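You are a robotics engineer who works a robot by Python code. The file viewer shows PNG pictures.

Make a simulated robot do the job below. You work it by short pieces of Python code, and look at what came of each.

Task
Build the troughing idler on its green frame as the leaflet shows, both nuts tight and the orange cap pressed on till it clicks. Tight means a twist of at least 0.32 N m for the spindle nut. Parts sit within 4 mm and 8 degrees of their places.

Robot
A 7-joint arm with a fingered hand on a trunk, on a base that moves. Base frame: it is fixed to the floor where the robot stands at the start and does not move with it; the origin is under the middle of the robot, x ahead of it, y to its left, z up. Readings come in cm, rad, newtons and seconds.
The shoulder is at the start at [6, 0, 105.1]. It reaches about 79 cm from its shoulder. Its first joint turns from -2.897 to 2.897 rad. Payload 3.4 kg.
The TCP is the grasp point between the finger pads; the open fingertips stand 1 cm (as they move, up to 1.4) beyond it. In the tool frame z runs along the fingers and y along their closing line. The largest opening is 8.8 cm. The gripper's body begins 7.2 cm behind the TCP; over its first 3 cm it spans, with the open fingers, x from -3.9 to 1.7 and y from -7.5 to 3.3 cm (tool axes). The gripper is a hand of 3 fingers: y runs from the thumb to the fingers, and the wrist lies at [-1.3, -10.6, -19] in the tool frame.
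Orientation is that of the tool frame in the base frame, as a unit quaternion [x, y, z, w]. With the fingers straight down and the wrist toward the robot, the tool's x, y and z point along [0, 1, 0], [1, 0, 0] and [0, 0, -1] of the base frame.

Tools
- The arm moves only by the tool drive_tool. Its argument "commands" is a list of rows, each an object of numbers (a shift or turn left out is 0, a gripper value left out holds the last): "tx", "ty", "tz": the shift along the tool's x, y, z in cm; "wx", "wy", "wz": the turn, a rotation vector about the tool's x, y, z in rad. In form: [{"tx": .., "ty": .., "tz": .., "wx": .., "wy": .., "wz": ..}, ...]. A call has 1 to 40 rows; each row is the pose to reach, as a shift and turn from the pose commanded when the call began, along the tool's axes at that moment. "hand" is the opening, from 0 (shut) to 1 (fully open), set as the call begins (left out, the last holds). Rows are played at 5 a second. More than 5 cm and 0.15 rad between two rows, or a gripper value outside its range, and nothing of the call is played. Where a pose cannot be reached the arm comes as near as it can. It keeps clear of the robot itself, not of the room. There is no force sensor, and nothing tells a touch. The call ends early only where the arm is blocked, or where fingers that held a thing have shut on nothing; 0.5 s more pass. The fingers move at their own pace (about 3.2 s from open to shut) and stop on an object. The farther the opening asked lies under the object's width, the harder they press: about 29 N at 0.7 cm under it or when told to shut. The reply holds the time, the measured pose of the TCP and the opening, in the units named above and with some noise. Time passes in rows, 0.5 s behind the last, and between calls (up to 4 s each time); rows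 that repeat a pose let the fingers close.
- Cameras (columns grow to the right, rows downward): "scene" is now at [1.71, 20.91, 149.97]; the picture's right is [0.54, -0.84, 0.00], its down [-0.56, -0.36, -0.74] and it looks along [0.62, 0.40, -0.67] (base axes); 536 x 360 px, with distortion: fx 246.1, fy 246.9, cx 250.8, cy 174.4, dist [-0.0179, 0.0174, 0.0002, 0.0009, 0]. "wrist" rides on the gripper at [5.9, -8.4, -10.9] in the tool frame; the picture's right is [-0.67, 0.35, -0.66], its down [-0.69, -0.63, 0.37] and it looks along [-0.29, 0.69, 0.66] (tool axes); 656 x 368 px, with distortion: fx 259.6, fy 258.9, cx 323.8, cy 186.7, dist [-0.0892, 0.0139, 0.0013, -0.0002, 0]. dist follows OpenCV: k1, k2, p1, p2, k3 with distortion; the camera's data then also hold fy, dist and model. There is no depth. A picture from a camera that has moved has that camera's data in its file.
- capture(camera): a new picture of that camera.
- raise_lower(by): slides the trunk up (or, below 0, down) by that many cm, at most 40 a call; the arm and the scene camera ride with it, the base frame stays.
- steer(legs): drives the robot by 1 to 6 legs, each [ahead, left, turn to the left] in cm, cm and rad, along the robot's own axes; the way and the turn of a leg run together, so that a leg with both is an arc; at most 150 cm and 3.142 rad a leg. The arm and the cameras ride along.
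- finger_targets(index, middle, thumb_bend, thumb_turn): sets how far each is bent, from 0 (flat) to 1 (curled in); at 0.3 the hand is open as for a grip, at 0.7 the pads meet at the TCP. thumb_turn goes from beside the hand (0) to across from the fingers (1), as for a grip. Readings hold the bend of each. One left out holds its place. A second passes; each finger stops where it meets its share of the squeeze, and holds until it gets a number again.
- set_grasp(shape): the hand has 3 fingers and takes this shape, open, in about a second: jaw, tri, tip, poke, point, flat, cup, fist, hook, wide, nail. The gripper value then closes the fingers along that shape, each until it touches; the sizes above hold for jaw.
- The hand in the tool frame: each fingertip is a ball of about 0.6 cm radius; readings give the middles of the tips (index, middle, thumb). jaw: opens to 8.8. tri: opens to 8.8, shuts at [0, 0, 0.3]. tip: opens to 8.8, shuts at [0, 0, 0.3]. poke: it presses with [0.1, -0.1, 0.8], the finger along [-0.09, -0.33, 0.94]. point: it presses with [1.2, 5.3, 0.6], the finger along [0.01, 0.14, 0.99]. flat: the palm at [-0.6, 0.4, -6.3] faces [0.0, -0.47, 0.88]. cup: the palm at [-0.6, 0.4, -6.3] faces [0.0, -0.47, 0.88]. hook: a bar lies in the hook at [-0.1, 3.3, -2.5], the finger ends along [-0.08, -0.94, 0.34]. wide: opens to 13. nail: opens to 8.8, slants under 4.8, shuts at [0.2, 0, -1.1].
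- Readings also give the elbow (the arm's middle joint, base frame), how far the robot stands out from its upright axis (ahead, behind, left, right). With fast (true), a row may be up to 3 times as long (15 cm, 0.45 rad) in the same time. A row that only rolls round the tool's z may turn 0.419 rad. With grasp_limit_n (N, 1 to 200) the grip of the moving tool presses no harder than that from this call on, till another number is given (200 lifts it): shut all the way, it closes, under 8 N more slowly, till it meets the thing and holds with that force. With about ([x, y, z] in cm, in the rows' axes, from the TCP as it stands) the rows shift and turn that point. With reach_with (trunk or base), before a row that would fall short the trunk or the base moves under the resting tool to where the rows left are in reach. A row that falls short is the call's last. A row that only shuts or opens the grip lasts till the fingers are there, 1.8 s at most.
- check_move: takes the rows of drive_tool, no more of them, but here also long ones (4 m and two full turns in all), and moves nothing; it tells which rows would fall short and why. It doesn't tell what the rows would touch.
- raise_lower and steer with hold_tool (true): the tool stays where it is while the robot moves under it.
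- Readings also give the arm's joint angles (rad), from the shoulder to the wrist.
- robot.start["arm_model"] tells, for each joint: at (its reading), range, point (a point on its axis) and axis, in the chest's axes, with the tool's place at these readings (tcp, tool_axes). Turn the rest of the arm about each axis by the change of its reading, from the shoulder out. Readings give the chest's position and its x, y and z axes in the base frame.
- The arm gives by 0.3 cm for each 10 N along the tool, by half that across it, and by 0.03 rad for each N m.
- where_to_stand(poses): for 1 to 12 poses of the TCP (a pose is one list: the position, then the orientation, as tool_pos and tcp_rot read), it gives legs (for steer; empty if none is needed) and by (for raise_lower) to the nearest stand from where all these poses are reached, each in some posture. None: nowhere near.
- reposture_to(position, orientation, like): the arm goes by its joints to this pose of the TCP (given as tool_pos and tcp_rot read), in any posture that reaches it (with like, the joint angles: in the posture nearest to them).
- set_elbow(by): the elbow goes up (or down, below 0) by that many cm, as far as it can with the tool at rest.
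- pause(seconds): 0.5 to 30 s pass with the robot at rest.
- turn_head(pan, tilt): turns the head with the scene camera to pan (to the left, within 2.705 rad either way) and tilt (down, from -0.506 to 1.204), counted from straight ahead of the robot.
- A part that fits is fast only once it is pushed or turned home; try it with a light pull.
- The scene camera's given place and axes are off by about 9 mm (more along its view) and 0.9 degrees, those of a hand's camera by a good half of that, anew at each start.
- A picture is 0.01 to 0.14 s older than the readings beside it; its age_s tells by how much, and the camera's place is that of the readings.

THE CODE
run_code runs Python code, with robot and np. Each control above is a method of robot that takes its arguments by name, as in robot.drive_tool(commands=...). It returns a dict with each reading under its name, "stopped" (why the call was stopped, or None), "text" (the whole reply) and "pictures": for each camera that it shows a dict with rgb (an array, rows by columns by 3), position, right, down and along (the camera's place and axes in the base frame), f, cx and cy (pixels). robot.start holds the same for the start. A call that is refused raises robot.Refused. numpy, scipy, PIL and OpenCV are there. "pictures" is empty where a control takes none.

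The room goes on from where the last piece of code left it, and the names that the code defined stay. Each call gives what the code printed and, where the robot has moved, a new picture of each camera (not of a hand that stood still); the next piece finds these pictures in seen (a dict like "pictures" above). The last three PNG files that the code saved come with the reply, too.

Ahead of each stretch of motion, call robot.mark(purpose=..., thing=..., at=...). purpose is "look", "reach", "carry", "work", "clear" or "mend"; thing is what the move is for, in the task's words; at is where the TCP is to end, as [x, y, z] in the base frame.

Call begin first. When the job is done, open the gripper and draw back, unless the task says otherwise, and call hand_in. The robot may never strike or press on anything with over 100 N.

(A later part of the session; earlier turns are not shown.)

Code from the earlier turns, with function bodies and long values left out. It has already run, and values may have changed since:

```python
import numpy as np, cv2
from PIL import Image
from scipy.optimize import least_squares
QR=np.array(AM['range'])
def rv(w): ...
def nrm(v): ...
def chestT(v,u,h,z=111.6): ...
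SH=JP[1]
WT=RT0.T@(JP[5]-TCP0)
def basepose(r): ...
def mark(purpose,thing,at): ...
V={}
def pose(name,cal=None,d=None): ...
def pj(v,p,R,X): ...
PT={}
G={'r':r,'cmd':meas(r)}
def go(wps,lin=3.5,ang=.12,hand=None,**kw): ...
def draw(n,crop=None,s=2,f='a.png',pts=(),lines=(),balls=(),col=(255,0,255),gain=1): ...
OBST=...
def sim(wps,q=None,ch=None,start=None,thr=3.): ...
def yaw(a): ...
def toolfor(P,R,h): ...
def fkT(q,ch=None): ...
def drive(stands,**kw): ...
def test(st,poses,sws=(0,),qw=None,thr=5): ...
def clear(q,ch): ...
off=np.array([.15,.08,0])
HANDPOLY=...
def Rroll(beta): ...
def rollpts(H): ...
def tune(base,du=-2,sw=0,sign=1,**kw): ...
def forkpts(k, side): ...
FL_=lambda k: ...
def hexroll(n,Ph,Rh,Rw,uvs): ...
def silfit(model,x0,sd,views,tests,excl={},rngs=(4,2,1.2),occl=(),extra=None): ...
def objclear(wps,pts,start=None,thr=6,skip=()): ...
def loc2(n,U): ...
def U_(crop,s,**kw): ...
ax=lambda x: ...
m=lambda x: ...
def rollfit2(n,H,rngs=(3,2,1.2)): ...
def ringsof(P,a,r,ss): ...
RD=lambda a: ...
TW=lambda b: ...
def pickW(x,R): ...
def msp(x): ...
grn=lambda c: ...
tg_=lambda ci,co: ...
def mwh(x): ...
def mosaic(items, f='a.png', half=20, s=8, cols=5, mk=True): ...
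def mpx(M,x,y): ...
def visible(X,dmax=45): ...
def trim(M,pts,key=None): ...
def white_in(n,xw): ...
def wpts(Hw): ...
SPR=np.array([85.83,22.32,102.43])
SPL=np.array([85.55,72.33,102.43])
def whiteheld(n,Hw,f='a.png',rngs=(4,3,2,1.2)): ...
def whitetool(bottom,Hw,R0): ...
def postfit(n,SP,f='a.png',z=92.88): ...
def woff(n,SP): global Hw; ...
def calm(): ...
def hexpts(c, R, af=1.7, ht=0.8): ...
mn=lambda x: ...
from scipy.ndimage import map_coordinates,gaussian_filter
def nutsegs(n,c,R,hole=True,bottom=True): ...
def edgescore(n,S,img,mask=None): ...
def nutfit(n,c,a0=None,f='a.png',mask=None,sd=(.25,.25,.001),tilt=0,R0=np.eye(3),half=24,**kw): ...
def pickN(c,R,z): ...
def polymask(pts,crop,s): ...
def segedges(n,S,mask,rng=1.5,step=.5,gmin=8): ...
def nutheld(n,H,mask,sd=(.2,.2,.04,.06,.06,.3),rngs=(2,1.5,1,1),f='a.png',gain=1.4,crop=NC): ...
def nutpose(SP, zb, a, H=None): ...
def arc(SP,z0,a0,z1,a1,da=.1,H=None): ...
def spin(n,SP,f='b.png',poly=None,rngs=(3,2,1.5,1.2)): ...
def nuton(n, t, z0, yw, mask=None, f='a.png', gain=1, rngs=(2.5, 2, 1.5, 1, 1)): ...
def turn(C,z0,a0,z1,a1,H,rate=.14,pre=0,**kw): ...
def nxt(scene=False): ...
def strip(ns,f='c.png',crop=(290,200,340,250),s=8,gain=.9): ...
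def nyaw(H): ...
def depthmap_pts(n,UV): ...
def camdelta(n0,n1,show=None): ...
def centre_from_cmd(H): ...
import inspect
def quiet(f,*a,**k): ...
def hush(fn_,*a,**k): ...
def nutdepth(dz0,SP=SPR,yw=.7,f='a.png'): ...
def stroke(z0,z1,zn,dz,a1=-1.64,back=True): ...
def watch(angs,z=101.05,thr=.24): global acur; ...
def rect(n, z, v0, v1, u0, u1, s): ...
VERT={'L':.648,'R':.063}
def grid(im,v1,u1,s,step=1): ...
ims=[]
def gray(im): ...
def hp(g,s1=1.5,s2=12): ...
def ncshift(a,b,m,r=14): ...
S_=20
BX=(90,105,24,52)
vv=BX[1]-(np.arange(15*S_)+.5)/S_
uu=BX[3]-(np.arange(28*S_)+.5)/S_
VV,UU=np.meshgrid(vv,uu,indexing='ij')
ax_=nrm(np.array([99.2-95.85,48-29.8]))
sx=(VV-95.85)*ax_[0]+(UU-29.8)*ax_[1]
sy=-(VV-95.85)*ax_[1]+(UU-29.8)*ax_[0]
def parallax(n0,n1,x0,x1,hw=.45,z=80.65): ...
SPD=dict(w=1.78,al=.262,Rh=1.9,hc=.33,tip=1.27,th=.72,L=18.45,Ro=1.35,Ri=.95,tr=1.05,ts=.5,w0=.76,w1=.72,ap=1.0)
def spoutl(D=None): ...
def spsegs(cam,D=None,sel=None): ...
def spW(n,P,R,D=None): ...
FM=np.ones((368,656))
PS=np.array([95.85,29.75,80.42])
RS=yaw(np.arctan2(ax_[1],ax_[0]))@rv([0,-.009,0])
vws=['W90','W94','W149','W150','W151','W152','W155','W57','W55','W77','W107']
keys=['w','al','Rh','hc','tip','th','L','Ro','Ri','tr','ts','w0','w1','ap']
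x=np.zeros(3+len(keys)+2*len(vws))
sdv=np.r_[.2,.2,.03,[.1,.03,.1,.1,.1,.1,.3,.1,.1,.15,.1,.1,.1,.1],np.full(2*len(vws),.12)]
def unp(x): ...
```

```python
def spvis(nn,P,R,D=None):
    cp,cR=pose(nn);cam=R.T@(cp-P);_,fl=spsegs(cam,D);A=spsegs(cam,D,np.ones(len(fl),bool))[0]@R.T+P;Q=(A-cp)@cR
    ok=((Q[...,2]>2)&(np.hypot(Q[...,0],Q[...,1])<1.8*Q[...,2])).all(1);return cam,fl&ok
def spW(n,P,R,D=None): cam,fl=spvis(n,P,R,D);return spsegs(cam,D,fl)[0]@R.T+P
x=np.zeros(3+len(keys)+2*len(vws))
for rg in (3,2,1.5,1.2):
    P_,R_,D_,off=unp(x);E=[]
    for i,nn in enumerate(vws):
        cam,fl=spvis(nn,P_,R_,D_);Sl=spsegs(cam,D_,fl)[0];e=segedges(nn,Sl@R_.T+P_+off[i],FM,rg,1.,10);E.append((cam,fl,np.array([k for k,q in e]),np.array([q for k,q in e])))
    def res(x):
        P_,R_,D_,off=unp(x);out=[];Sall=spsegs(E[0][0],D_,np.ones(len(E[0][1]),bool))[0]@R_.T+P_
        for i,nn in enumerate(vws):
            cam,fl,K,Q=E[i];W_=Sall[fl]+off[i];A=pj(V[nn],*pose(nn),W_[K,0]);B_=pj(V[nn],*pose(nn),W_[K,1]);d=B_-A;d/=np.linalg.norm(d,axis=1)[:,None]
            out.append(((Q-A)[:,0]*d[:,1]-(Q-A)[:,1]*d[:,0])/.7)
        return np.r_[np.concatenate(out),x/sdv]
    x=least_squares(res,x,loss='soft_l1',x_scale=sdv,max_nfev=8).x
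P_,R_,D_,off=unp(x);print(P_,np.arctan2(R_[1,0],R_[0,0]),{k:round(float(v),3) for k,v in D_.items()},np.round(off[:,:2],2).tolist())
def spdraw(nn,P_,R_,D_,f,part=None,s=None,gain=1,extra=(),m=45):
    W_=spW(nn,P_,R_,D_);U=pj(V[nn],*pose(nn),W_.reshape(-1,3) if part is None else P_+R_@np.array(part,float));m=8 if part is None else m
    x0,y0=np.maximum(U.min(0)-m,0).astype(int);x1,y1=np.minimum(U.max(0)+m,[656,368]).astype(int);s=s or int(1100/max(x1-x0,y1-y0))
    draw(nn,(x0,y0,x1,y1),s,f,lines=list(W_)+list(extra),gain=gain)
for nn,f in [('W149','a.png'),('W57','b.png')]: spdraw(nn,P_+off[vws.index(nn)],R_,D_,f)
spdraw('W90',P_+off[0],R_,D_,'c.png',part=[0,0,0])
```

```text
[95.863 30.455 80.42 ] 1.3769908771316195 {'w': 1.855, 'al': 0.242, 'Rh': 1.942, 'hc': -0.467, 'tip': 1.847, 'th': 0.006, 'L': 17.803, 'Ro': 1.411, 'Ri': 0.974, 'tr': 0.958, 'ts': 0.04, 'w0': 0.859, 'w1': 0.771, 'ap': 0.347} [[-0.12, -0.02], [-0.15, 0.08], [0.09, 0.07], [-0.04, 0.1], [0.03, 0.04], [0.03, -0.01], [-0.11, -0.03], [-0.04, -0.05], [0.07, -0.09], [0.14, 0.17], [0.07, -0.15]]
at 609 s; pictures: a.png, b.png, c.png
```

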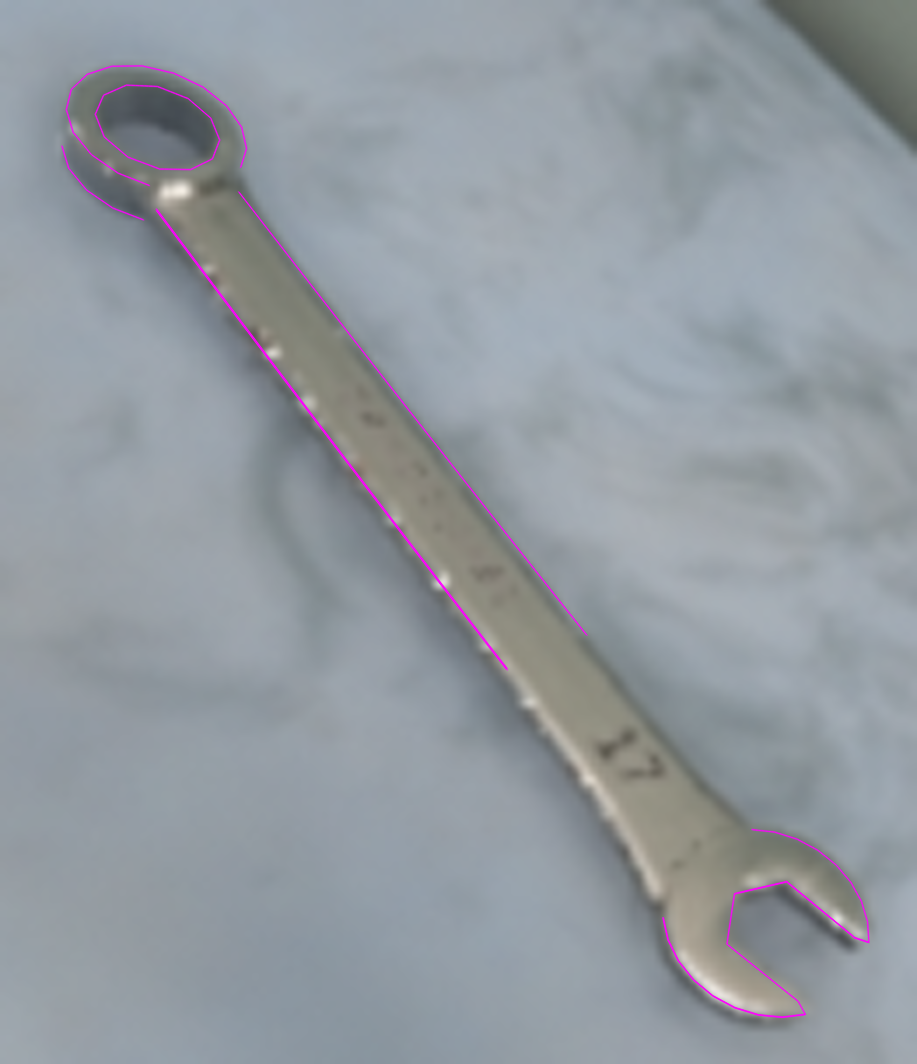

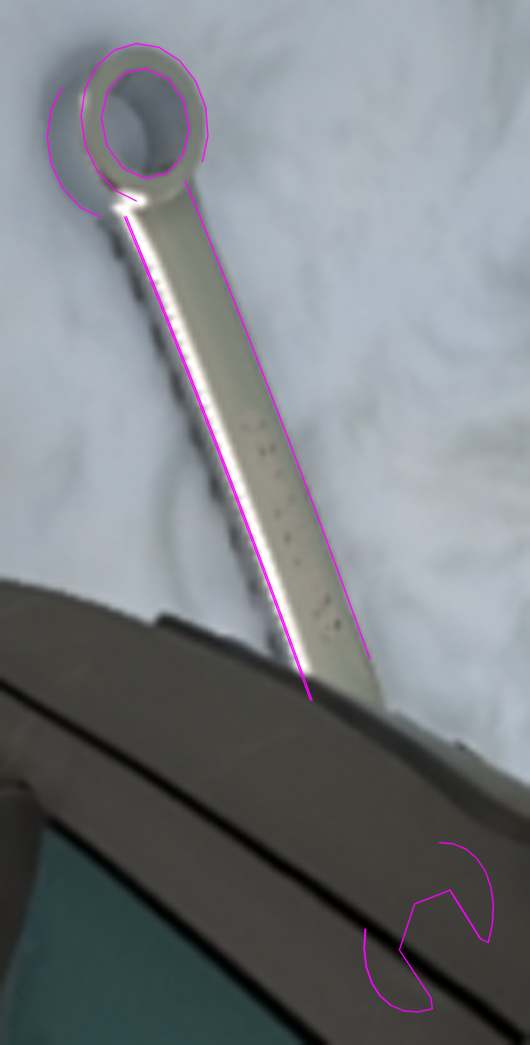

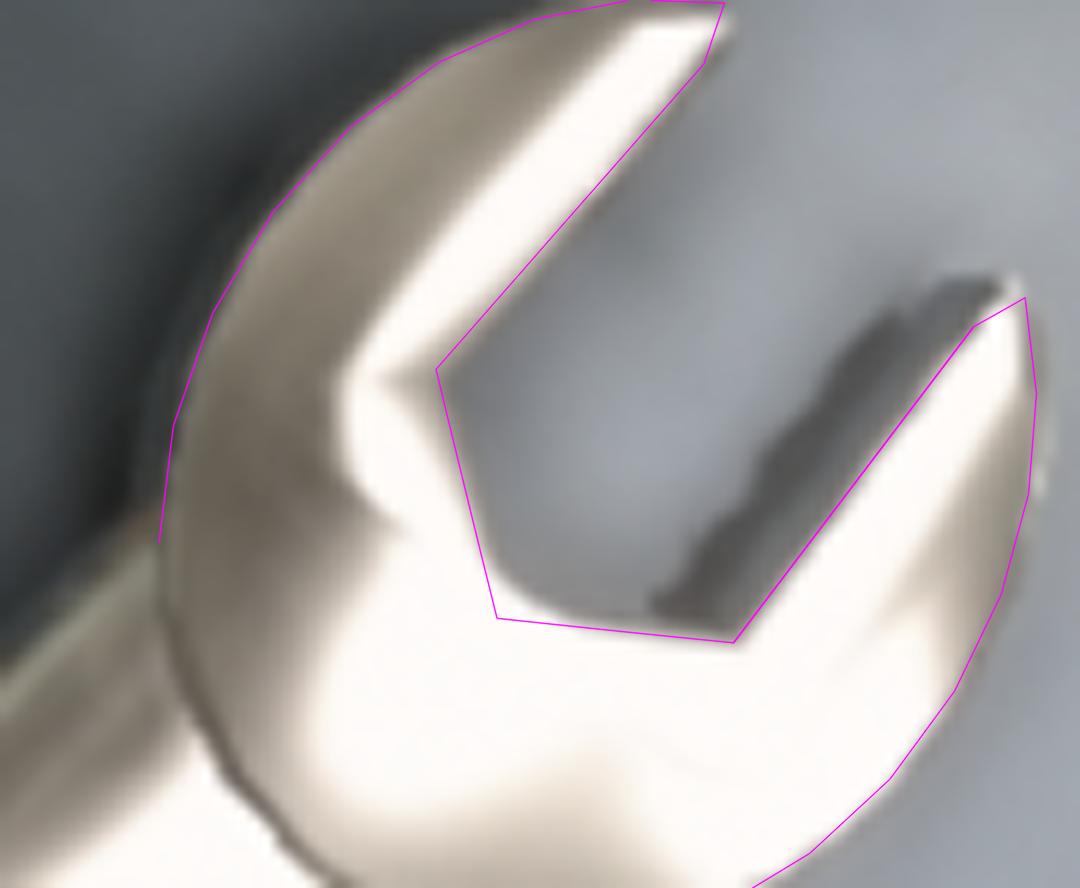

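```python
SPD=dict(w=1.8,al=.262,Rh=1.9,hc=.2,tip=1.35,th=.75,L=18.5,Ro=1.4,Ri=.97,tr=1.0,ts=.55,w0=.8,w1=.74,ap=1.0)
def spoutl(D=None):
    D=D or SPD;A=yaw(D['al'])[:2,:2];hw=D['w']/2
    t0=np.pi-np.arcsin((hw+.15)/D['Rh']);t=np.linspace(.75,t0,9);arc_=np.c_[D['hc']+D['Rh']*np.cos(t),D['Rh']*np.sin(t)]
    half=np.vstack([arc_,[-D['tip'],hw],[D['ap']-hw*np.tan(np.pi/6),hw]])
    head_=np.vstack([half,[D['ap'],0],(half*[1,-1])[::-1]])@A.T
    t=np.linspace(-2.5,2.5,15);ring=np.c_[D['L']+D['Ro']*np.cos(t),D['Ro']*np.sin(t)]
    t=np.linspace(np.pi,-np.pi,13);hole=np.c_[D['L']+D['Ri']*np.cos(t),D['Ri']*np.sin(t)]
    xs=np.linspace(6,16.5,8);ws=np.interp(xs,[6,16.5],[D['w0'],D['w1']])
    return [(head_,D['th']),(ring,D['tr']),(hole,D['tr']),(np.c_[xs,-ws],D['ts']),(np.c_[xs,ws][::-1],D['ts'])]
def spsegs(cam,D=None,sel=None):
    S=[];fl=[]
    for k,(P,th_) in enumerate(spoutl(D)):
        for a,b in zip(P,P[1:]):
            nrm_=np.array([b[1]-a[1],a[0]-b[0]]);nrm_/=np.linalg.norm(nrm_);d=cam-np.r_[(a+b)/2,0]
            S.append([np.r_[a,th_/2],np.r_[b,th_/2]]);fl.append(True)
            S.append([np.r_[a,-th_/2],np.r_[b,-th_/2]]);fl.append(k==1 and nrm_@d[:2]/d[2]>.45)
    fl=np.array(fl) if sel is None else sel
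    return np.array(S)[fl],fl
keys=['w','al','Rh','hc','tip','L','Ro','Ri','tr','w0','w1'];PS=np.array([95.8,29.75,80.43])
x=np.zeros(3+len(keys)+2*len(vws));sdv=np.r_[.2,.2,.03,[.1,.03,.1,.1,.02,.3,.1,.1,.15,.1,.1],np.full(2*len(vws),.12)]
for rg in (3,2,1.5,1.2):
    P_,R_,D_,off=unp(x);E=[]
    for i,nn in enumerate(vws):
        cam,fl=spvis(nn,P_,R_,D_);Sl=spsegs(cam,D_,fl)[0];e=segedges(nn,Sl@R_.T+P_+off[i],FM,rg,1.,10);E.append((cam,fl,np.array([k for k,q in e]),np.array([q for k,q in e])))
    x=least_squares(res,x,loss='soft_l1',x_scale=sdv,max_nfev=8).x
P_,R_,D_,off=unp(x);print(P_,np.arctan2(R_[1,0],R_[0,0]),{k:round(float(v),3) for k,v in D_.items()},np.round(off[:,:2],2).tolist())
for nn,f in [('W151','a.png'),('W107','b.png')]: spdraw(nn,P_+off[vws.index(nn)],R_,D_,f)
spdraw('W90',P_+off[0],R_,D_,'c.png',part=[0,0,0],m=52)
```

```text
Traceback (most recent call last):
  File "code206", line 25, in <module>
    cam,fl=spvis(nn,P_,R_,D_);Sl=spsegs(cam,D_,fl)[0];e=segedges(nn,Sl@R_.T+P_+off[i],FM,rg,1.,10);E.append((cam,fl,np.array([k for k,q in e]),np.array([q for k,q in e])))
           ~~~~~^^^^^^^^^^^^^
  File "code205", line 2, in spvis
    cp,cR=pose(nn);cam=R.T@(cp-P);_,fl=spsegs(cam,D);A=spsegs(cam,D,np.ones(len(fl),bool))[0]@R.T+P;Q=(A-cp)@cR
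                                       ~~~~~~^^^^^^^
  File "code206", line 13, in spsegs
    for k,(P,th_) in enumerate(spoutl(D)):
                               ~~~~~~^^^
  File "code206", line 5, in spoutl
    half=np.vstack([arc_,[-D['tip'],hw],[D['ap']-hw*np.tan(np.pi/6),hw]])
                                         ~^^^^^^
KeyError: 'ap'
at 609 s; pictures: none, as the robot has not moved
```

```python
def unp(x): return PS+[x[0],x[1],0],yaw(x[2])@RS,{**SPD,**{k:SPD[k]+x[3+i] for i,k in enumerate(keys)}},np.c_[x[3+len(keys):].reshape(-1,2),np.zeros(len(vws))]
for rg in (3,2,1.5,1.2):
    P_,R_,D_,off=unp(x);E=[]
    for i,nn in enumerate(vws):
        cam,fl=spvis(nn,P_,R_,D_);Sl=spsegs(cam,D_,fl)[0];e=segedges(nn,Sl@R_.T+P_+off[i],FM,rg,1.,10);E.append((cam,fl,np.array([k for k,q in e]),np.array([q for k,q in e])))
    x=least_squares(res,x,loss='soft_l1',x_scale=sdv,max_nfev=8).x
P_,R_,D_,off=unp(x);print(P_,np.arctan2(R_[1,0],R_[0,0]),{k:round(float(v),3) for k,v in D_.items()},np.round(off[:,:2],2).tolist())
for nn,f in [('W151','a.png'),('W107','b.png')]: spdraw(nn,P_+off[vws.index(nn)],R_,D_,f)
spdraw('W90',P_+off[0],R_,D_,'c.png',part=[0,0,0],m=52)
```

```text
[95.728 29.898 80.43 ] 1.3769919641234576 {'w': 1.82, 'al': 0.247, 'Rh': 1.898, 'hc': 0.194, 'tip': 1.295, 'th': 0.75, 'L': 18.341, 'Ro': 1.374, 'Ri': 0.984, 'tr': 1.229, 'ts': 0.55, 'w0': 0.843, 'w1': 0.79, 'ap': 1.0} [[0.16, -0.06], [0.15, 0.05], [-0.02, 0.02], [-0.13, 0.09], [-0.06, 0.03], [0.09, -0.08], [-0.0, -0.11], [-0.23, 0.02], [-0.06, -0.02], [0.03, 0.11], [0.01, -0.01]]
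at 609 s; pictures: a.png, b.png, c.png
```

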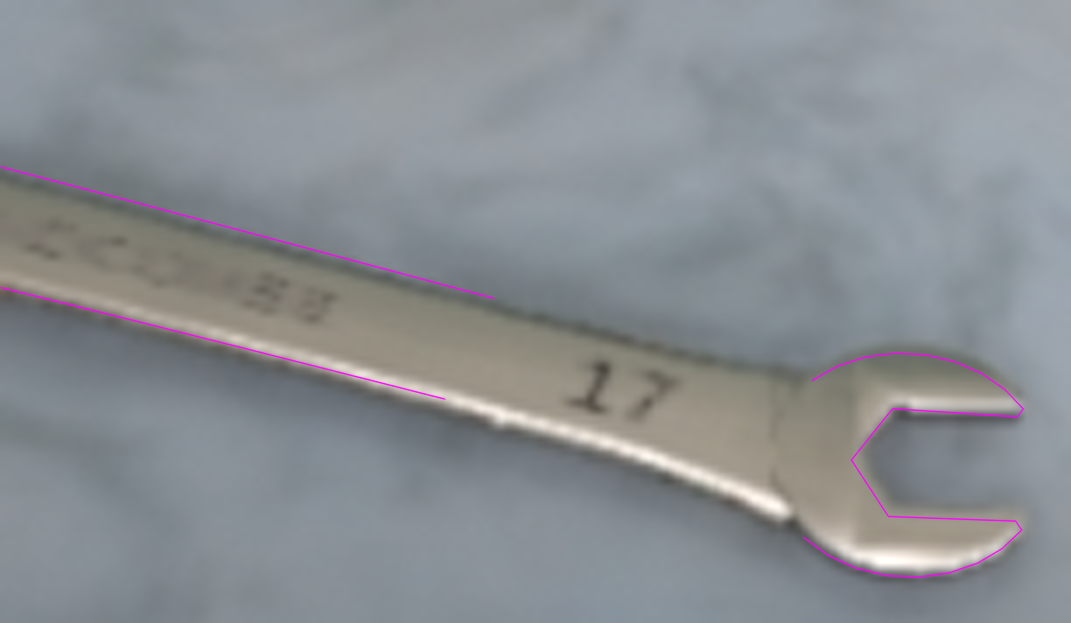

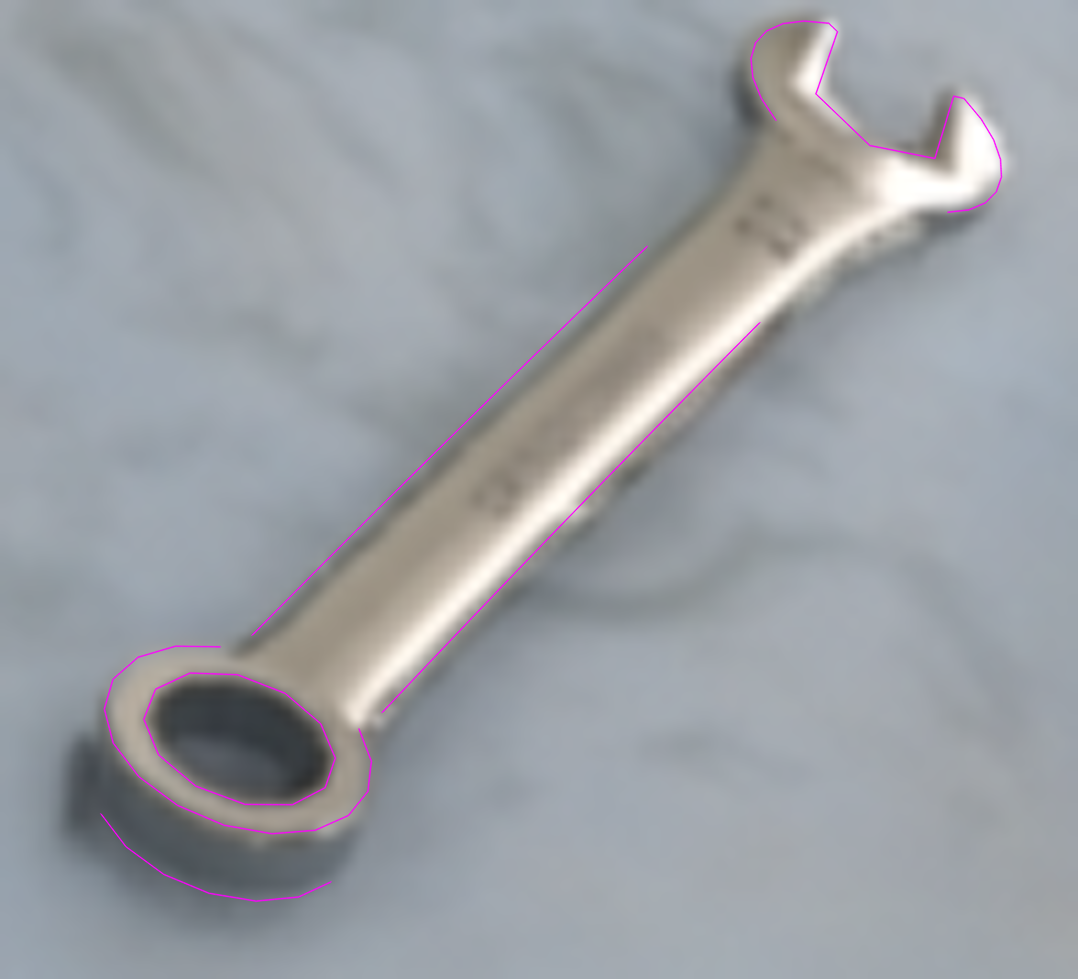

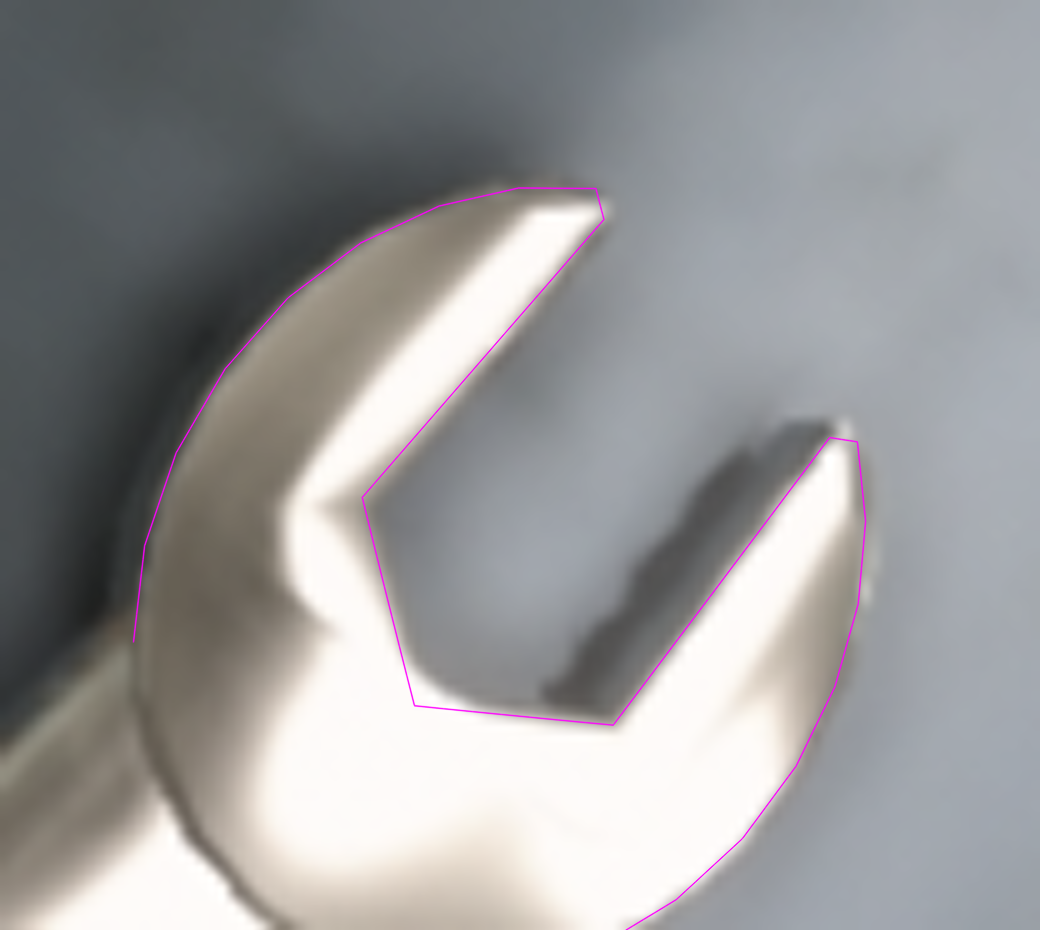

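```python
SPD={**D_,'tr':1.05,'w0':.8,'w1':.75,'ts':.3,'al':.255};SP0=np.array([95.75,29.88,80.43]);PSI0=1.377
HS0=(np.array([-8.4,0,.48]),np.diag([1,-1,-1.]))
def sptool(P,psi,H=None,back=0,up=0):
    # tool pose for the jaw centre at P, drawn back along the slot
    return toolfor(np.array(P,float)+yaw(psi+SPD['al'])@[back,0,up],yaw(psi),H or HS0)
bp=basepose(G['r']);p0,R0_=G['cmd']
trv=(np.array([bp[0]+52,bp[1]-8,112.]),RD(-.194))
q1=sim([(p0+[0,0,5],R0_),trv],thr=7)
for st in [(27.5,35,0),(27,45,0),(27,55,0),(27,66,0),(38,67,0),(49.3,68,0)]:
    ch=chestT(*st,z=111.4);print(st,np.round(fkT(q1,ch)[0],1),{k:(round(float(d),1),m) for k,(d,m) in clear(q1,ch).items() if d<9})
ch=chestT(49.3,68,0,z=111.4);NR=np.r_[SPR[:2],101.55];NL=np.r_[SPL[:2],101.55]
psiR=VERT['R']+np.pi/3-SPD['al'];psiL=VERT['L']+np.pi/3-SPD['al']
W=[sptool(SP0,PSI0,up=16),sptool(SP0,PSI0,up=4),sptool(SP0,PSI0),sptool(SP0,PSI0,up=14),sptool(NR,psiR,back=4,up=.5),sptool(NR,psiR),sptool(NR,psiR-.25),sptool(NR,psiR-.1,back=4,up=3),sptool(NL,psiL,back=4,up=4),sptool(NL,psiL),sptool(NL,psiL-.25)]
q2=sim(W,q1,ch,fkT(q1,ch),thr=6)
```

```text
0 [ 86.2  22.5 107. ] [-0.67  0.86 -0.9   1.09 -0.    1.35  1.47] sw -0.67 dq 0.03  {'board': (5.3, 'fore'), 'spR': (0.7, 'ftip')}
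1 [ 80.3  15.9 112. ] [-0.51  0.1  -0.73  1.81  0.13  0.62 -0.1 ] sw -0.08 dq 0.13  {'spR': (4.0, 'ttip')}
(27.5, 35, 0) [ 79.6  27.6 111.9] {}
(27, 45, 0) [ 79.1  37.6 111.9] {}
(27, 55, 0) [ 79.1  47.6 111.9] {}
(27, 66, 0) [ 79.1  58.6 111.9] {}
(38, 67, 0) [ 90.1  59.6 111.9] {}
(49.3, 68, 0) [101.4  60.6 111.9] {}
0 [97.4 38.1 96.9] [ 0.36  0.58 -0.49  1.7   1.14  0.61 -1.38] sw -0.26 dq 0.08  {}
1 [97.4 38.1 84.9] [ 0.53  0.84 -0.27  1.68  1.55  0.47 -1.85] sw -0.20 dq 0.06  {'table': (3.9, 'ftip')}
2 [97.4 38.1 80.9] [ 0.57  0.95 -0.22  1.63  1.68  0.45 -2.  ] sw -0.19 dq 0.05  {'table': (-0.1, 'ftip')}
3 [97.4 38.1 94.9] [ 0.4   0.61 -0.44  1.71  1.2   0.58 -1.45] sw -0.25 dq 0.06  {'table': (0.7, 'ftip')}
4 [ 93.1  32.2 102.5] [ 0.14  0.51 -0.83  1.72  0.88  0.53 -0.71] sw -0.38 dq 0.09  {}
5 [ 91.3  28.7 102. ] [ 0.29  0.56 -0.77  1.65  0.95  0.58 -0.82] sw -0.39 dq 0.05  {'spR': (5.7, 'ftip')}
6 [ 92.7  27.1 102. ] [ 0.16  0.71 -0.93  1.55  0.86  0.58 -0.42] sw -0.56 dq 0.08  {'spR': (5.7, 'ttip')}
7 [ 94.1  31.5 105. ] [ 0.04  0.57 -0.95  1.63  0.8   0.6  -0.49] sw -0.48 dq 0.04  {}
8 [ 86.1  84.6 106. ] [-2.3   0.93 -1.98  2.32  0.81  0.75  0.06] sw -0.98 dq 0.26  {'spL': (2.4, 'ttip')}
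9 [ 86.6  80.7 102. ] [-2.27  0.81 -1.94  2.46  0.87  0.55 -0.09] sw -0.81 dq 0.05  {'spL': (5.7, 'ttip')}
10 [ 88.7  80.1 102. ] [-2.08  0.97 -1.82  2.34  0.85  0.68  0.19] sw -1.01 dq 0.06  {'spL': (5.7, 'ttip')}
at 609 s; pictures: none, as the robot has not moved
```

```python
q3=hush(sim,W[:8],q1,ch,fkT(q1,ch));psiL2=psiL-np.pi/3
W2=[(np.array([101.,55,106]),RD(-.8)),sptool(NL,psiL2,back=4,up=2),sptool(NL,psiL2),sptool(NL,psiL2-.25),sptool(NL,psiL2-.1,back=4,up=4),(np.array([101.,55,104]),RD(-.7)),sptool(SP0,PSI0,up=6),sptool(SP0,PSI0)]
q4=sim(W2,q3,ch,W[7],thr=8)
SPTS=[[-10.2,0,.5],[-8.4,2,.5],[-8.4,-2,.5],[-4,0,.5],[5,0,.5],[11.4,0,.5],[10,1.4,.5]]
print(objclear(W2[:2],SPTS,start=W[7],thr=10),objclear(W2[5:7],SPTS,start=W2[4],thr=10),objclear(W[4:5],SPTS,start=W[3],thr=10))
print(QR)
```

```text
0 [101.  55. 106.] [-0.94  0.64 -1.41  1.84  0.53  0.62  0.22] sw -0.68 dq 0.07  {}
1 [ 96.5  78.  104. ] [-1.51  1.11 -1.6   1.73  0.55  1.18  1.09] sw -1.20 dq 0.06  {}
2 [ 93.3  75.5 102. ] [-1.62  1.1  -1.62  1.95  0.56  1.07  1.05] sw -1.17 dq 0.07  {'spL': (5.7, 'ftip')}
3 [ 93.9  73.5 102. ] [-1.49  1.16 -1.61  1.84  0.56  1.22  1.21] sw -1.23 dq 0.03  {'spL': (5.7, 'ttip')}
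4 [ 97.   76.8 106. ] [-1.44  1.11 -1.62  1.65  0.53  1.28  1.14] sw -1.22 dq 0.04  {'spL': (6.1, 'ftip')}
5 [101.  55. 104.] [-0.88  0.57 -1.31  1.89  0.55  0.51  0.09] sw -0.58 dq 0.08  {}
6 [97.4 38.1 86.9] [ 0.74  0.76 -0.    1.7   1.25  0.34 -1.69] sw -0.00 dq 0.15  {'board': (6.7, 'upper'), 'table': (5.9, 'ftip')}
7 [97.4 38.1 80.9] [ 0.87  0.94  0.15  1.63  1.45  0.24 -2.  ] sw 0.12 dq 0.08  {'board': (3.9, 'upper'), 'table': (-0.1, 'ftip'), 'forks': (7.5, 'wrist'), 'wingR': (7.6, 'wrist'), 'mid': (7.7, 'fl2')}
{'spR': 3.1, 'wall': 6.9, 'spL': 1.8} {'spL': 3.4, 'wall': 7.5, 'table': 6.4, 'spR': 9.8} {'spR': 0.8, 'wingR': 9.1, 'brR': 9.4}
[[-2.862  2.862]
 [-1.466  2.059]
 [-2.566  2.566]
 [ 0.035  2.566]
 [-2.862  2.862]
 [-2.007  2.007]
 [-3.002  3.002]]
at 609 s; pictures: none, as the robot has not moved
```

```python
p0,R0_=G['cmd']
go([(p0+[0,0,5],R0_),trv],hand=.38)
n=nxt()
mark('reach','spanner',sptool(SP0,PSI0)[0])
ok=drive([(27,67.5,0)])
n=nxt(True)
```

```text
t 612.9 stop None p [ 80.27  15.58 112.  ] err [ 0.01 -0.29  0.  ] [ 0.001 -0.002  0.001] open 3.22 q [-0.47  0.11 -0.7   1.79  0.14  0.62 -0.11] chest [ 28.2  23.9 111.6]
base [26.945 67.532  0.008]
t 615.6 stop None p [ 79.3   60.39 112.1 ] err [0. 0. 0.] [0. 0. 0.] open 3.22 q [-0.47  0.11 -0.7   1.79  0.14  0.62 -0.11] chest [ 26.9  67.5 111.4]
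at 616 s; pictures: scene, wrist
```

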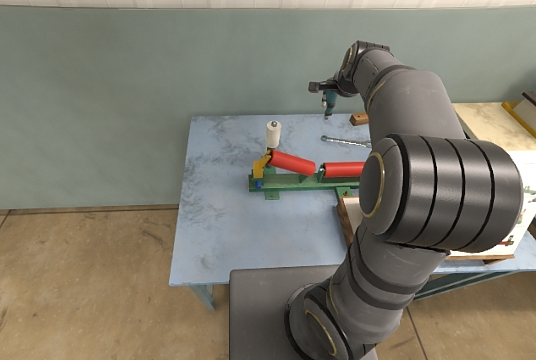

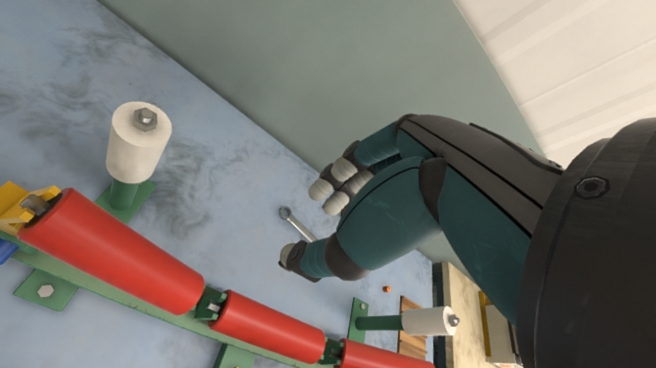

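```python
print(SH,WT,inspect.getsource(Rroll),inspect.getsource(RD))
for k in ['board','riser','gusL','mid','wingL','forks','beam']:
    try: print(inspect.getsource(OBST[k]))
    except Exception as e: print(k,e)
for st in [(49.3,68,0),(49.3,66,0),(49.3,65,0),(51,65.5,0)]:
    test(st,[('cap a%.1f t%.2f'%(a,tl),[96.63,14.36,81.1],RD(a)@rv([-tl,0,0])) for a in(-.9,-1.3) for tl in(0,.2)],sws=(-.6,),qw=[0,1,-.9,.6,.8,1.2,0],thr=4)
print({k:np.round(v,2) for k,v in PT.items()})
```

```text
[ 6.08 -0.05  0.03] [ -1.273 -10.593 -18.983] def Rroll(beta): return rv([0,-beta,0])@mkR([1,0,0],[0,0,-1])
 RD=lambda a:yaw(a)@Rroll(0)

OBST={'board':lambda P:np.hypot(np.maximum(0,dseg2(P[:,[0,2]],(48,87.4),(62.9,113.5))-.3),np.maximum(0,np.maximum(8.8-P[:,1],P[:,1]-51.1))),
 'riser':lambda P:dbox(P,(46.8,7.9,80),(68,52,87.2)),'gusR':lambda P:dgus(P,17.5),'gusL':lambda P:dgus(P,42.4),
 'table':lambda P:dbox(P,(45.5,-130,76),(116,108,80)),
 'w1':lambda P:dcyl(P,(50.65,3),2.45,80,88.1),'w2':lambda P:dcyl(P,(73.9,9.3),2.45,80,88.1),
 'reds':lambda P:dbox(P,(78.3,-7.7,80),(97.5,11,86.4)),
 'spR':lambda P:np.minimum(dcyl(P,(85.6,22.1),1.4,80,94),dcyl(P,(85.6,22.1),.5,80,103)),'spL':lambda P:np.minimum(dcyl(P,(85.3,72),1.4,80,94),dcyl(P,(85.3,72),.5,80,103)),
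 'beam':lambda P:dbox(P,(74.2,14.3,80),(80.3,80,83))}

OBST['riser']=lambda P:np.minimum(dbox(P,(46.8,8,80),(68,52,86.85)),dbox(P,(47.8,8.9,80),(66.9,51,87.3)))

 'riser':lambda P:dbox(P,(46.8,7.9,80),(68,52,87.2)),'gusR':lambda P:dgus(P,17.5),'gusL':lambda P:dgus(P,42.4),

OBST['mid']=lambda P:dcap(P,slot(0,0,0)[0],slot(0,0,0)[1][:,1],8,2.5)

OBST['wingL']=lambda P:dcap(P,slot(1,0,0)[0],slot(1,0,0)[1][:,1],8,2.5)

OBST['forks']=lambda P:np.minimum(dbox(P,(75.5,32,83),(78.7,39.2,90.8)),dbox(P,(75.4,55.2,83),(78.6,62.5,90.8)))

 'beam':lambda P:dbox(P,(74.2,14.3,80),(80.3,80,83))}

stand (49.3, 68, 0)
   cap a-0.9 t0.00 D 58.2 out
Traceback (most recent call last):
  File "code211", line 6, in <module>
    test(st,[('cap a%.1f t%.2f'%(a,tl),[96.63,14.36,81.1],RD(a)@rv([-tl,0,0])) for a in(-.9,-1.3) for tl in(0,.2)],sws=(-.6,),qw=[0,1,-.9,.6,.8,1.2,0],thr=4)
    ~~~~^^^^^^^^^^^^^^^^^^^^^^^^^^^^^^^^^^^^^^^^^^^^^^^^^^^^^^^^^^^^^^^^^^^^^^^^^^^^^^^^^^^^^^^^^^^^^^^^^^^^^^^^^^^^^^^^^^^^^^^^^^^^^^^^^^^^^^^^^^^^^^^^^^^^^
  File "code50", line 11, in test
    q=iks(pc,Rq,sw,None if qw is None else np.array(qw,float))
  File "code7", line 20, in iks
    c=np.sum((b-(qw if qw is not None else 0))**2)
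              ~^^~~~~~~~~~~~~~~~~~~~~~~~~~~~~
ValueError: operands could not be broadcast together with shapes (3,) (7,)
at 616 s; pictures: none, as the robot has not moved
```

```python
for st in [(49.3,68,0),(49.3,66,0),(49.3,65,0),(51,65.5,0)]:
    test(st,[('cap a%.1f t%.2f'%(a,tl),[96.63,14.36,81.1],RD(a)@rv([-tl,0,0])) for a in(-.95,-1.3) for tl in(0,.2)],sws=(-.6,0),qw=[.8,1.2,0],thr=5)
print({k:np.round(v,2) for k,v in PT.items()})
```

```text
w 0.0 [ 0.93  1.39  0.    0.81 -0.16  0.1   0.17]  {'board': (-0.7, 'upper'), 'gusL': (3.2, 'elbow'), 'table': (-0.3, 'ttip'), 'spR': (-3.7, 'wrist'), 'brR': (5.0, 'wrist'), 'wingR': (3.5, 'wrist')}
   cap a-1.3 t0.00 D 58.6 out
   cap a-1.3 t0.20 D 56.0 sw -0.6 [ 0.63  1.5  -0.58  0.71 -0.03  0.3   0.85]  {'board': (3.8, 'upper'), 'table': (-0.3, 'ttip'), 'spR': (0.6, 'fl2')}
   cap a-1.3 t0.20 D 56.0 sw 0.0 [ 0.84  1.44  0.    0.71 -1.05  0.4   1.33]  {'board': (1.1, 'upper'), 'table': (-0.3, 'ttip'), 'spR': (0.6, 'fl2')}
stand (49.3, 66, 0)
   cap a-0.9 t0.00 D 56.6 sw -0.6 [ 0.73  1.5  -0.59  0.6   0.81  0.51 -0.24]  {'board': (0.7, 'upper'), 'table': (0.1, 'ftip'), 'spR': (-3.3, 'wrist')}
   cap a-0.9 t0.00 D 56.6 sw 0.0 [ 0.91  1.45  0.    0.6  -0.06  0.45  0.09]  {'board': (-1.0, 'upper'), 'gusL': (2.8, 'elbow'), 'table': (0.1, 'ftip'), 'spR': (-3.5, 'fore')}
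   cap a-0.9 t0.20 D 53.7 sw -0.6 [ 0.61  1.39 -0.59  0.97  1.73  0.23 -1.16]  {'board': (1.9, 'upper'), 'table': (-0.3, 'ttip'), 'spR': (-3.7, 'wrist'), 'brR': (5.0, 'wrist'), 'wingR': (3.5, 'wrist')}
   cap a-0.9 t0.20 D 53.7 sw 0.0 [ 0.91  1.3   0.    0.97 -1.07  0.04  1.1 ]  {'board': (-1.3, 'upper'), 'gusL': (4.1, 'elbow'), 'table': (-0.3, 'ttip'), 'spR': (-3.7, 'wrist'), 'brR': (5.0, 'wrist'), 'wingR': (3.5, 'wrist')}
   cap a-1.3 t0.00 D 57.1 sw -0.6 [ 0.69  1.55 -0.58  0.49  0.29  0.59  0.55]  {'board': (1.4, 'upper'), 'table': (0.1, 'ttip'), 'spR': (0.1, 'wrist')}
   cap a-1.3 t0.00 D 57.1 sw 0.0 [ 0.84  1.51  0.    0.49 -0.49  0.61  0.78]  {'board': (0.2, 'upper'), 'gusL': (4.0, 'elbow'), 'table': (0.1, 'ttip'), 'spR': (0.1, 'fore')}
   cap a-1.3 t0.20 D 54.6 sw -0.6 [ 0.55  1.43 -0.58  0.89 -0.11  0.22  0.95]  {'board': (3.0, 'upper'), 'table': (-0.3, 'ttip'), 'spR': (0.6, 'fl2')}
   cap a-1.3 t0.20 D 54.6 sw 0.0 [ 0.81  1.35  0.    0.89  1.89 -0.38 -1.57]  {'board': (0.0, 'upper'), 'table': (-0.3, 'ttip'), 'spR': (0.6, 'fl2')}
stand (49.3, 65, 0)
   cap a-0.9 t0.00 D 55.8 sw -0.6 [ 0.68  1.45 -0.59  0.73  0.88  0.46 -0.31]  {'board': (0.4, 'upper'), 'table': (0.1, 'ttip'), 'spR': (-3.3, 'wrist')}
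   cap a-0.9 t0.00 D 55.8 sw 0.0 [ 0.9   1.38  0.    0.73 -0.08  0.39  0.12]  {'board': (-1.9, 'upper'), 'gusL': (3.3, 'elbow'), 'table': (0.1, 'ftip'), 'spR': (-3.5, 'fore')}
   cap a-0.9 t0.20 D 53.0 sw -0.6 [ 0.58  1.36 -0.59  1.04  1.86  0.23 -1.29]  {'board': (1.6, 'upper'), 'table': (-0.3, 'ttip'), 'spR': (-3.7, 'wrist'), 'brR': (5.0, 'wrist'), 'wingR': (3.5, 'wrist')}
   cap a-0.9 t0.20 D 53.0 sw 0.0 [ 0.89  1.27  0.    1.04  1.18 -0.05 -1.15]  {'board': (-1.9, 'upper'), 'gusL': (4.7, 'elbow'), 'table': (-0.3, 'ttip'), 'spR': (-3.7, 'wrist'), 'brR': (5.0, 'wrist'), 'wingR': (3.5, 'wrist')}
   cap a-1.3 t0.00 D 56.3 sw -0.6 [ 0.63  1.48 -0.59  0.65  0.31  0.53  0.53]  {'board': (1.2, 'upper'), 'table': (0.1, 'ftip'), 'spR': (0.1, 'wrist')}
   cap a-1.3 t0.00 D 56.3 sw 0.0 [ 0.83  1.43  0.    0.65 -0.55  0.55  0.87]  {'board': (-0.8, 'upper'), 'gusL': (4.6, 'elbow'), 'table': (0.1, 'ftip'), 'spR': (0.0, 'fore')}
   cap a-1.3 t0.20 D 53.9 sw -0.6 [ 0.51  1.4  -0.59  0.96 -0.16  0.2   1.02]  {'board': (2.7, 'upper'), 'table': (-0.3, 'ttip'), 'spR': (0.6, 'fl2')}
   cap a-1.3 t0.20 D 53.9 sw 0.0 [ 0.8   1.31  0.    0.96  1.8  -0.38 -1.47]  {'board': (-0.6, 'upper'), 'table': (-0.3, 'ttip'), 'spR': (0.6, 'fl2')}
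stand (51, 65.5, 0)
   cap a-0.9 t0.00 D 55.2 sw -0.6 [ 0.68  1.41 -0.59  0.81  0.98  0.45 -0.44]  {'board': (1.7, 'upper'), 'table': (0.1, 'ttip'), 'spR': (-3.3, 'wrist')}
   cap a-0.9 t0.00 D 55.2 sw 0.0 [ 0.93  1.34  0.    0.81 -0.04  0.34  0.06]  {'board': (-1.0, 'upper'), 'gusL': (4.7, 'elbow'), 'table': (0.1, 'ttip'), 'spR': (-3.4, 'fore')}
   cap a-0.9 t0.20 D 52.3 sw -0.6 [ 0.59  1.34 -0.59  1.1   1.99  0.26 -1.44]  {'board': (2.9, 'upper'), 'table': (-0.3, 'ttip'), 'spR': (-3.7, 'wrist'), 'brR': (5.0, 'wrist'), 'wingR': (3.5, 'wrist')}
   cap a-0.9 t0.20 D 52.3 sw 0.0 [ 0.93  1.24  0.    1.1   0.37 -0.05 -0.36]  {'board': (-0.8, 'upper'), 'table': (-0.3, 'ttip'), 'spR': (-3.7, 'wrist'), 'brR': (5.0, 'wrist'), 'wingR': (3.5, 'wrist')}
   cap a-1.3 t0.00 D 55.6 sw -0.6 [ 0.63  1.44 -0.59  0.76  0.38  0.47  0.45]  {'board': (2.5, 'upper'), 'table': (0.1, 'ttip'), 'spR': (0.1, 'wrist')}
   cap a-1.3 t0.00 D 55.6 sw 0.0 [ 0.86  1.37  0.    0.76 -0.58  0.49  0.88]  {'board': (0.1, 'upper'), 'table': (0.1, 'ftip'), 'spR': (0.1, 'fore')}
   cap a-1.3 t0.20 D 53.1 sw -0.6 [ 0.52  1.37 -0.59  1.03 -0.13  0.14  0.97]  {'board': (4.0, 'upper'), 'table': (-0.3, 'ttip'), 'spR': (0.6, 'fl2')}
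   cap a-1.3 t0.20 D 53.1 sw 0.0 [ 0.83  1.27  0.    1.03  1.69 -0.35 -1.38]  {'board': (0.5, 'upper'), 'table': (-0.3, 'ttip'), 'spR': (0.6, 'fl2')}
{'w1': array([50.59,  3.1 , 88.13]), 'n1': array([73.51, -6.71, 80.43]), 'y1h': array([72.63,  1.85, 83.12]), 'y2h': array([55.51, -4.01, 83.01]), 'tFR': array([45.66, -9.66, 80.09]), 'tBR': array([115.51,  -9.36,  79.95]), 'lTR': array([ 62.87,   9.01, 113.35]), 'lTL': array([ 62.76,  51.04, 113.29]), 'lBR': array([48.03,  9.02, 87.34]), 'lBL': array([47.76, 50.91, 87.39]), 'p1': array([109.09,  31.47,  86.48]), 'p2': array([110.43,  26.06,  86.48]), 'spR': array([ 86.14,  22.46, 101.93]), 'spL': array([ 85.31,  71.8 , 102.37]), 'sockL': array([76.79, 76.57, 87.35]), 'boltL': array([72.54, 72.41, 80.81]), 'w2': array([73.91,  9.4 , 88.03]), 'stBR': array([67.72,  8.  , 86.94]), 'r1e': array([80.62, -7.62, 84.05]), 'r2e': array([87.61, -7.61, 84.12]), 'r3e': array([94.82, -7.5 , 83.83]), 'cap': array([96.31, 14.23, 81.31]), 'y1a': array([65.68,  3.28, 83.24]), 'y1b': array([65.71,  0.43, 82.8 ]), 'y1c': array([74.57,  3.31, 83.08]), 'y1d': array([74.56,  0.42, 83.  ]), 'y1bb': array([65.77,  0.4 , 80.18]), 'y1tip': array([60.09,  5.03, 83.1 ]), 'y2b': array([62.6 , -2.83, 82.89]), 'y2a': array([62.45, -5.83, 82.94]), 'y2tip': array([67.95, -7.8 , 83.01]), 'whBR': array([66.89,  8.98, 87.31]), 'boltF': array([72.68, 22.25, 81.14]), 'boltB': array([89.5 , 22.4 , 80.99]), 'n2': array([96.99, 23.68, 80.77]), 'skFL': array([75.79, 18.86, 87.11]), 'skFR': array([75.77, 15.78, 87.22]), 'skBR': array([78.89, 15.86, 87.14]), 'skBL': array([78.83, 18.83, 87.12]), 'ftFL': array([71.37, 24.79, 80.3 ]), 'ftFR': array([71.2 , 19.62, 80.76]), 'ftBR': array([90.73, 20.03, 80.44]), 'gusR': array([65.87, 17.34, 87.26]), 'stF': array([67.85,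  9.24, 80.  ]), 'nip': array([71.21, 47.21, 83.84]), 'plRa': array([75.74, 32.02, 83.09]), 'plRb': array([78.68, 32.05, 83.06]), 'plLa': array([75.67, 55.4 , 83.06]), 'boltLB': array([89.19, 72.12, 81.04]), 'ftLB': array([90.5 , 69.76, 80.35]), 'skH': array([75.24, 17.29, 85.3 ]), 'skFLo': array([75.3 , 19.35, 87.1 ]), 'skFRo': array([75.36, 15.32, 87.12]), 'skBRo': array([79.45, 15.36, 87.13]), 'skFRb': array([75.28, 15.27, 83.12]), 'bmFR': array([74.35, 14.3 , 82.97]), 'slFLo': array([74.8 , 79.23, 87.23]), 'slFRo': array([74.79, 75.22, 87.24]), 'slBRo': array([78.65, 75.18, 87.26]), 'slH': array([74.74, 77.2 , 85.32]), 'slFLb': array([74.95, 79.42, 83.04]), 'bmFL': array([73.93, 80.17, 83.02]), 'bmFLb': array([73.96, 80.19, 80.76]), 'slFRb': array([74.69, 75.16, 83.24]), 'skFLb': array([75.16, 19.2 , 83.19]), 'r2L': array([88.07, 10.88, 83.19]), 'r3L': array([95.18, 11.6 , 83.43]), 'crF': array([78.67, -4.29, 81.11]), 'capT': array([96.63, 14.36, 81.32]), 'LsF': array([75.9 , 58.57, 90.53]), 'LsB': array([78.32, 58.54, 90.58]), 'LvF': array([75.91, 55.65, 90.03]), 'LvB': array([78.31, 55.68, 89.93]), 'RvF': array([76.  , 38.76, 89.97]), 'RvB': array([78.41, 38.75, 89.99]), 'plLb': array([78.61, 55.48, 83.03]), 'nbFL': array([69.27, 49.46, 82.15]), 'nbFR': array([69.29, 44.64, 82.19]), 'rust': array([74.45, 37.96, 83.03]), 'RsF': array([76.03, 35.8 , 90.64]), 'RsB': array([78.43, 35.82, 90.6 ]), 'tipR': array([ 85.83,  22.32, 102.43]), 'tipL': array([ 85.55,  72.33, 102.43]), 'ptR': array([85.83, 22.32, 92.88]), 'ptL': array([85.55, 72.33, 92.88]), 'nut2': array([97.06, 23.74, 80.83]), 'nut1': array([73.51, -6.72, 80.81])}
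at 616 s; pictures: none, as the robot has not moved
```

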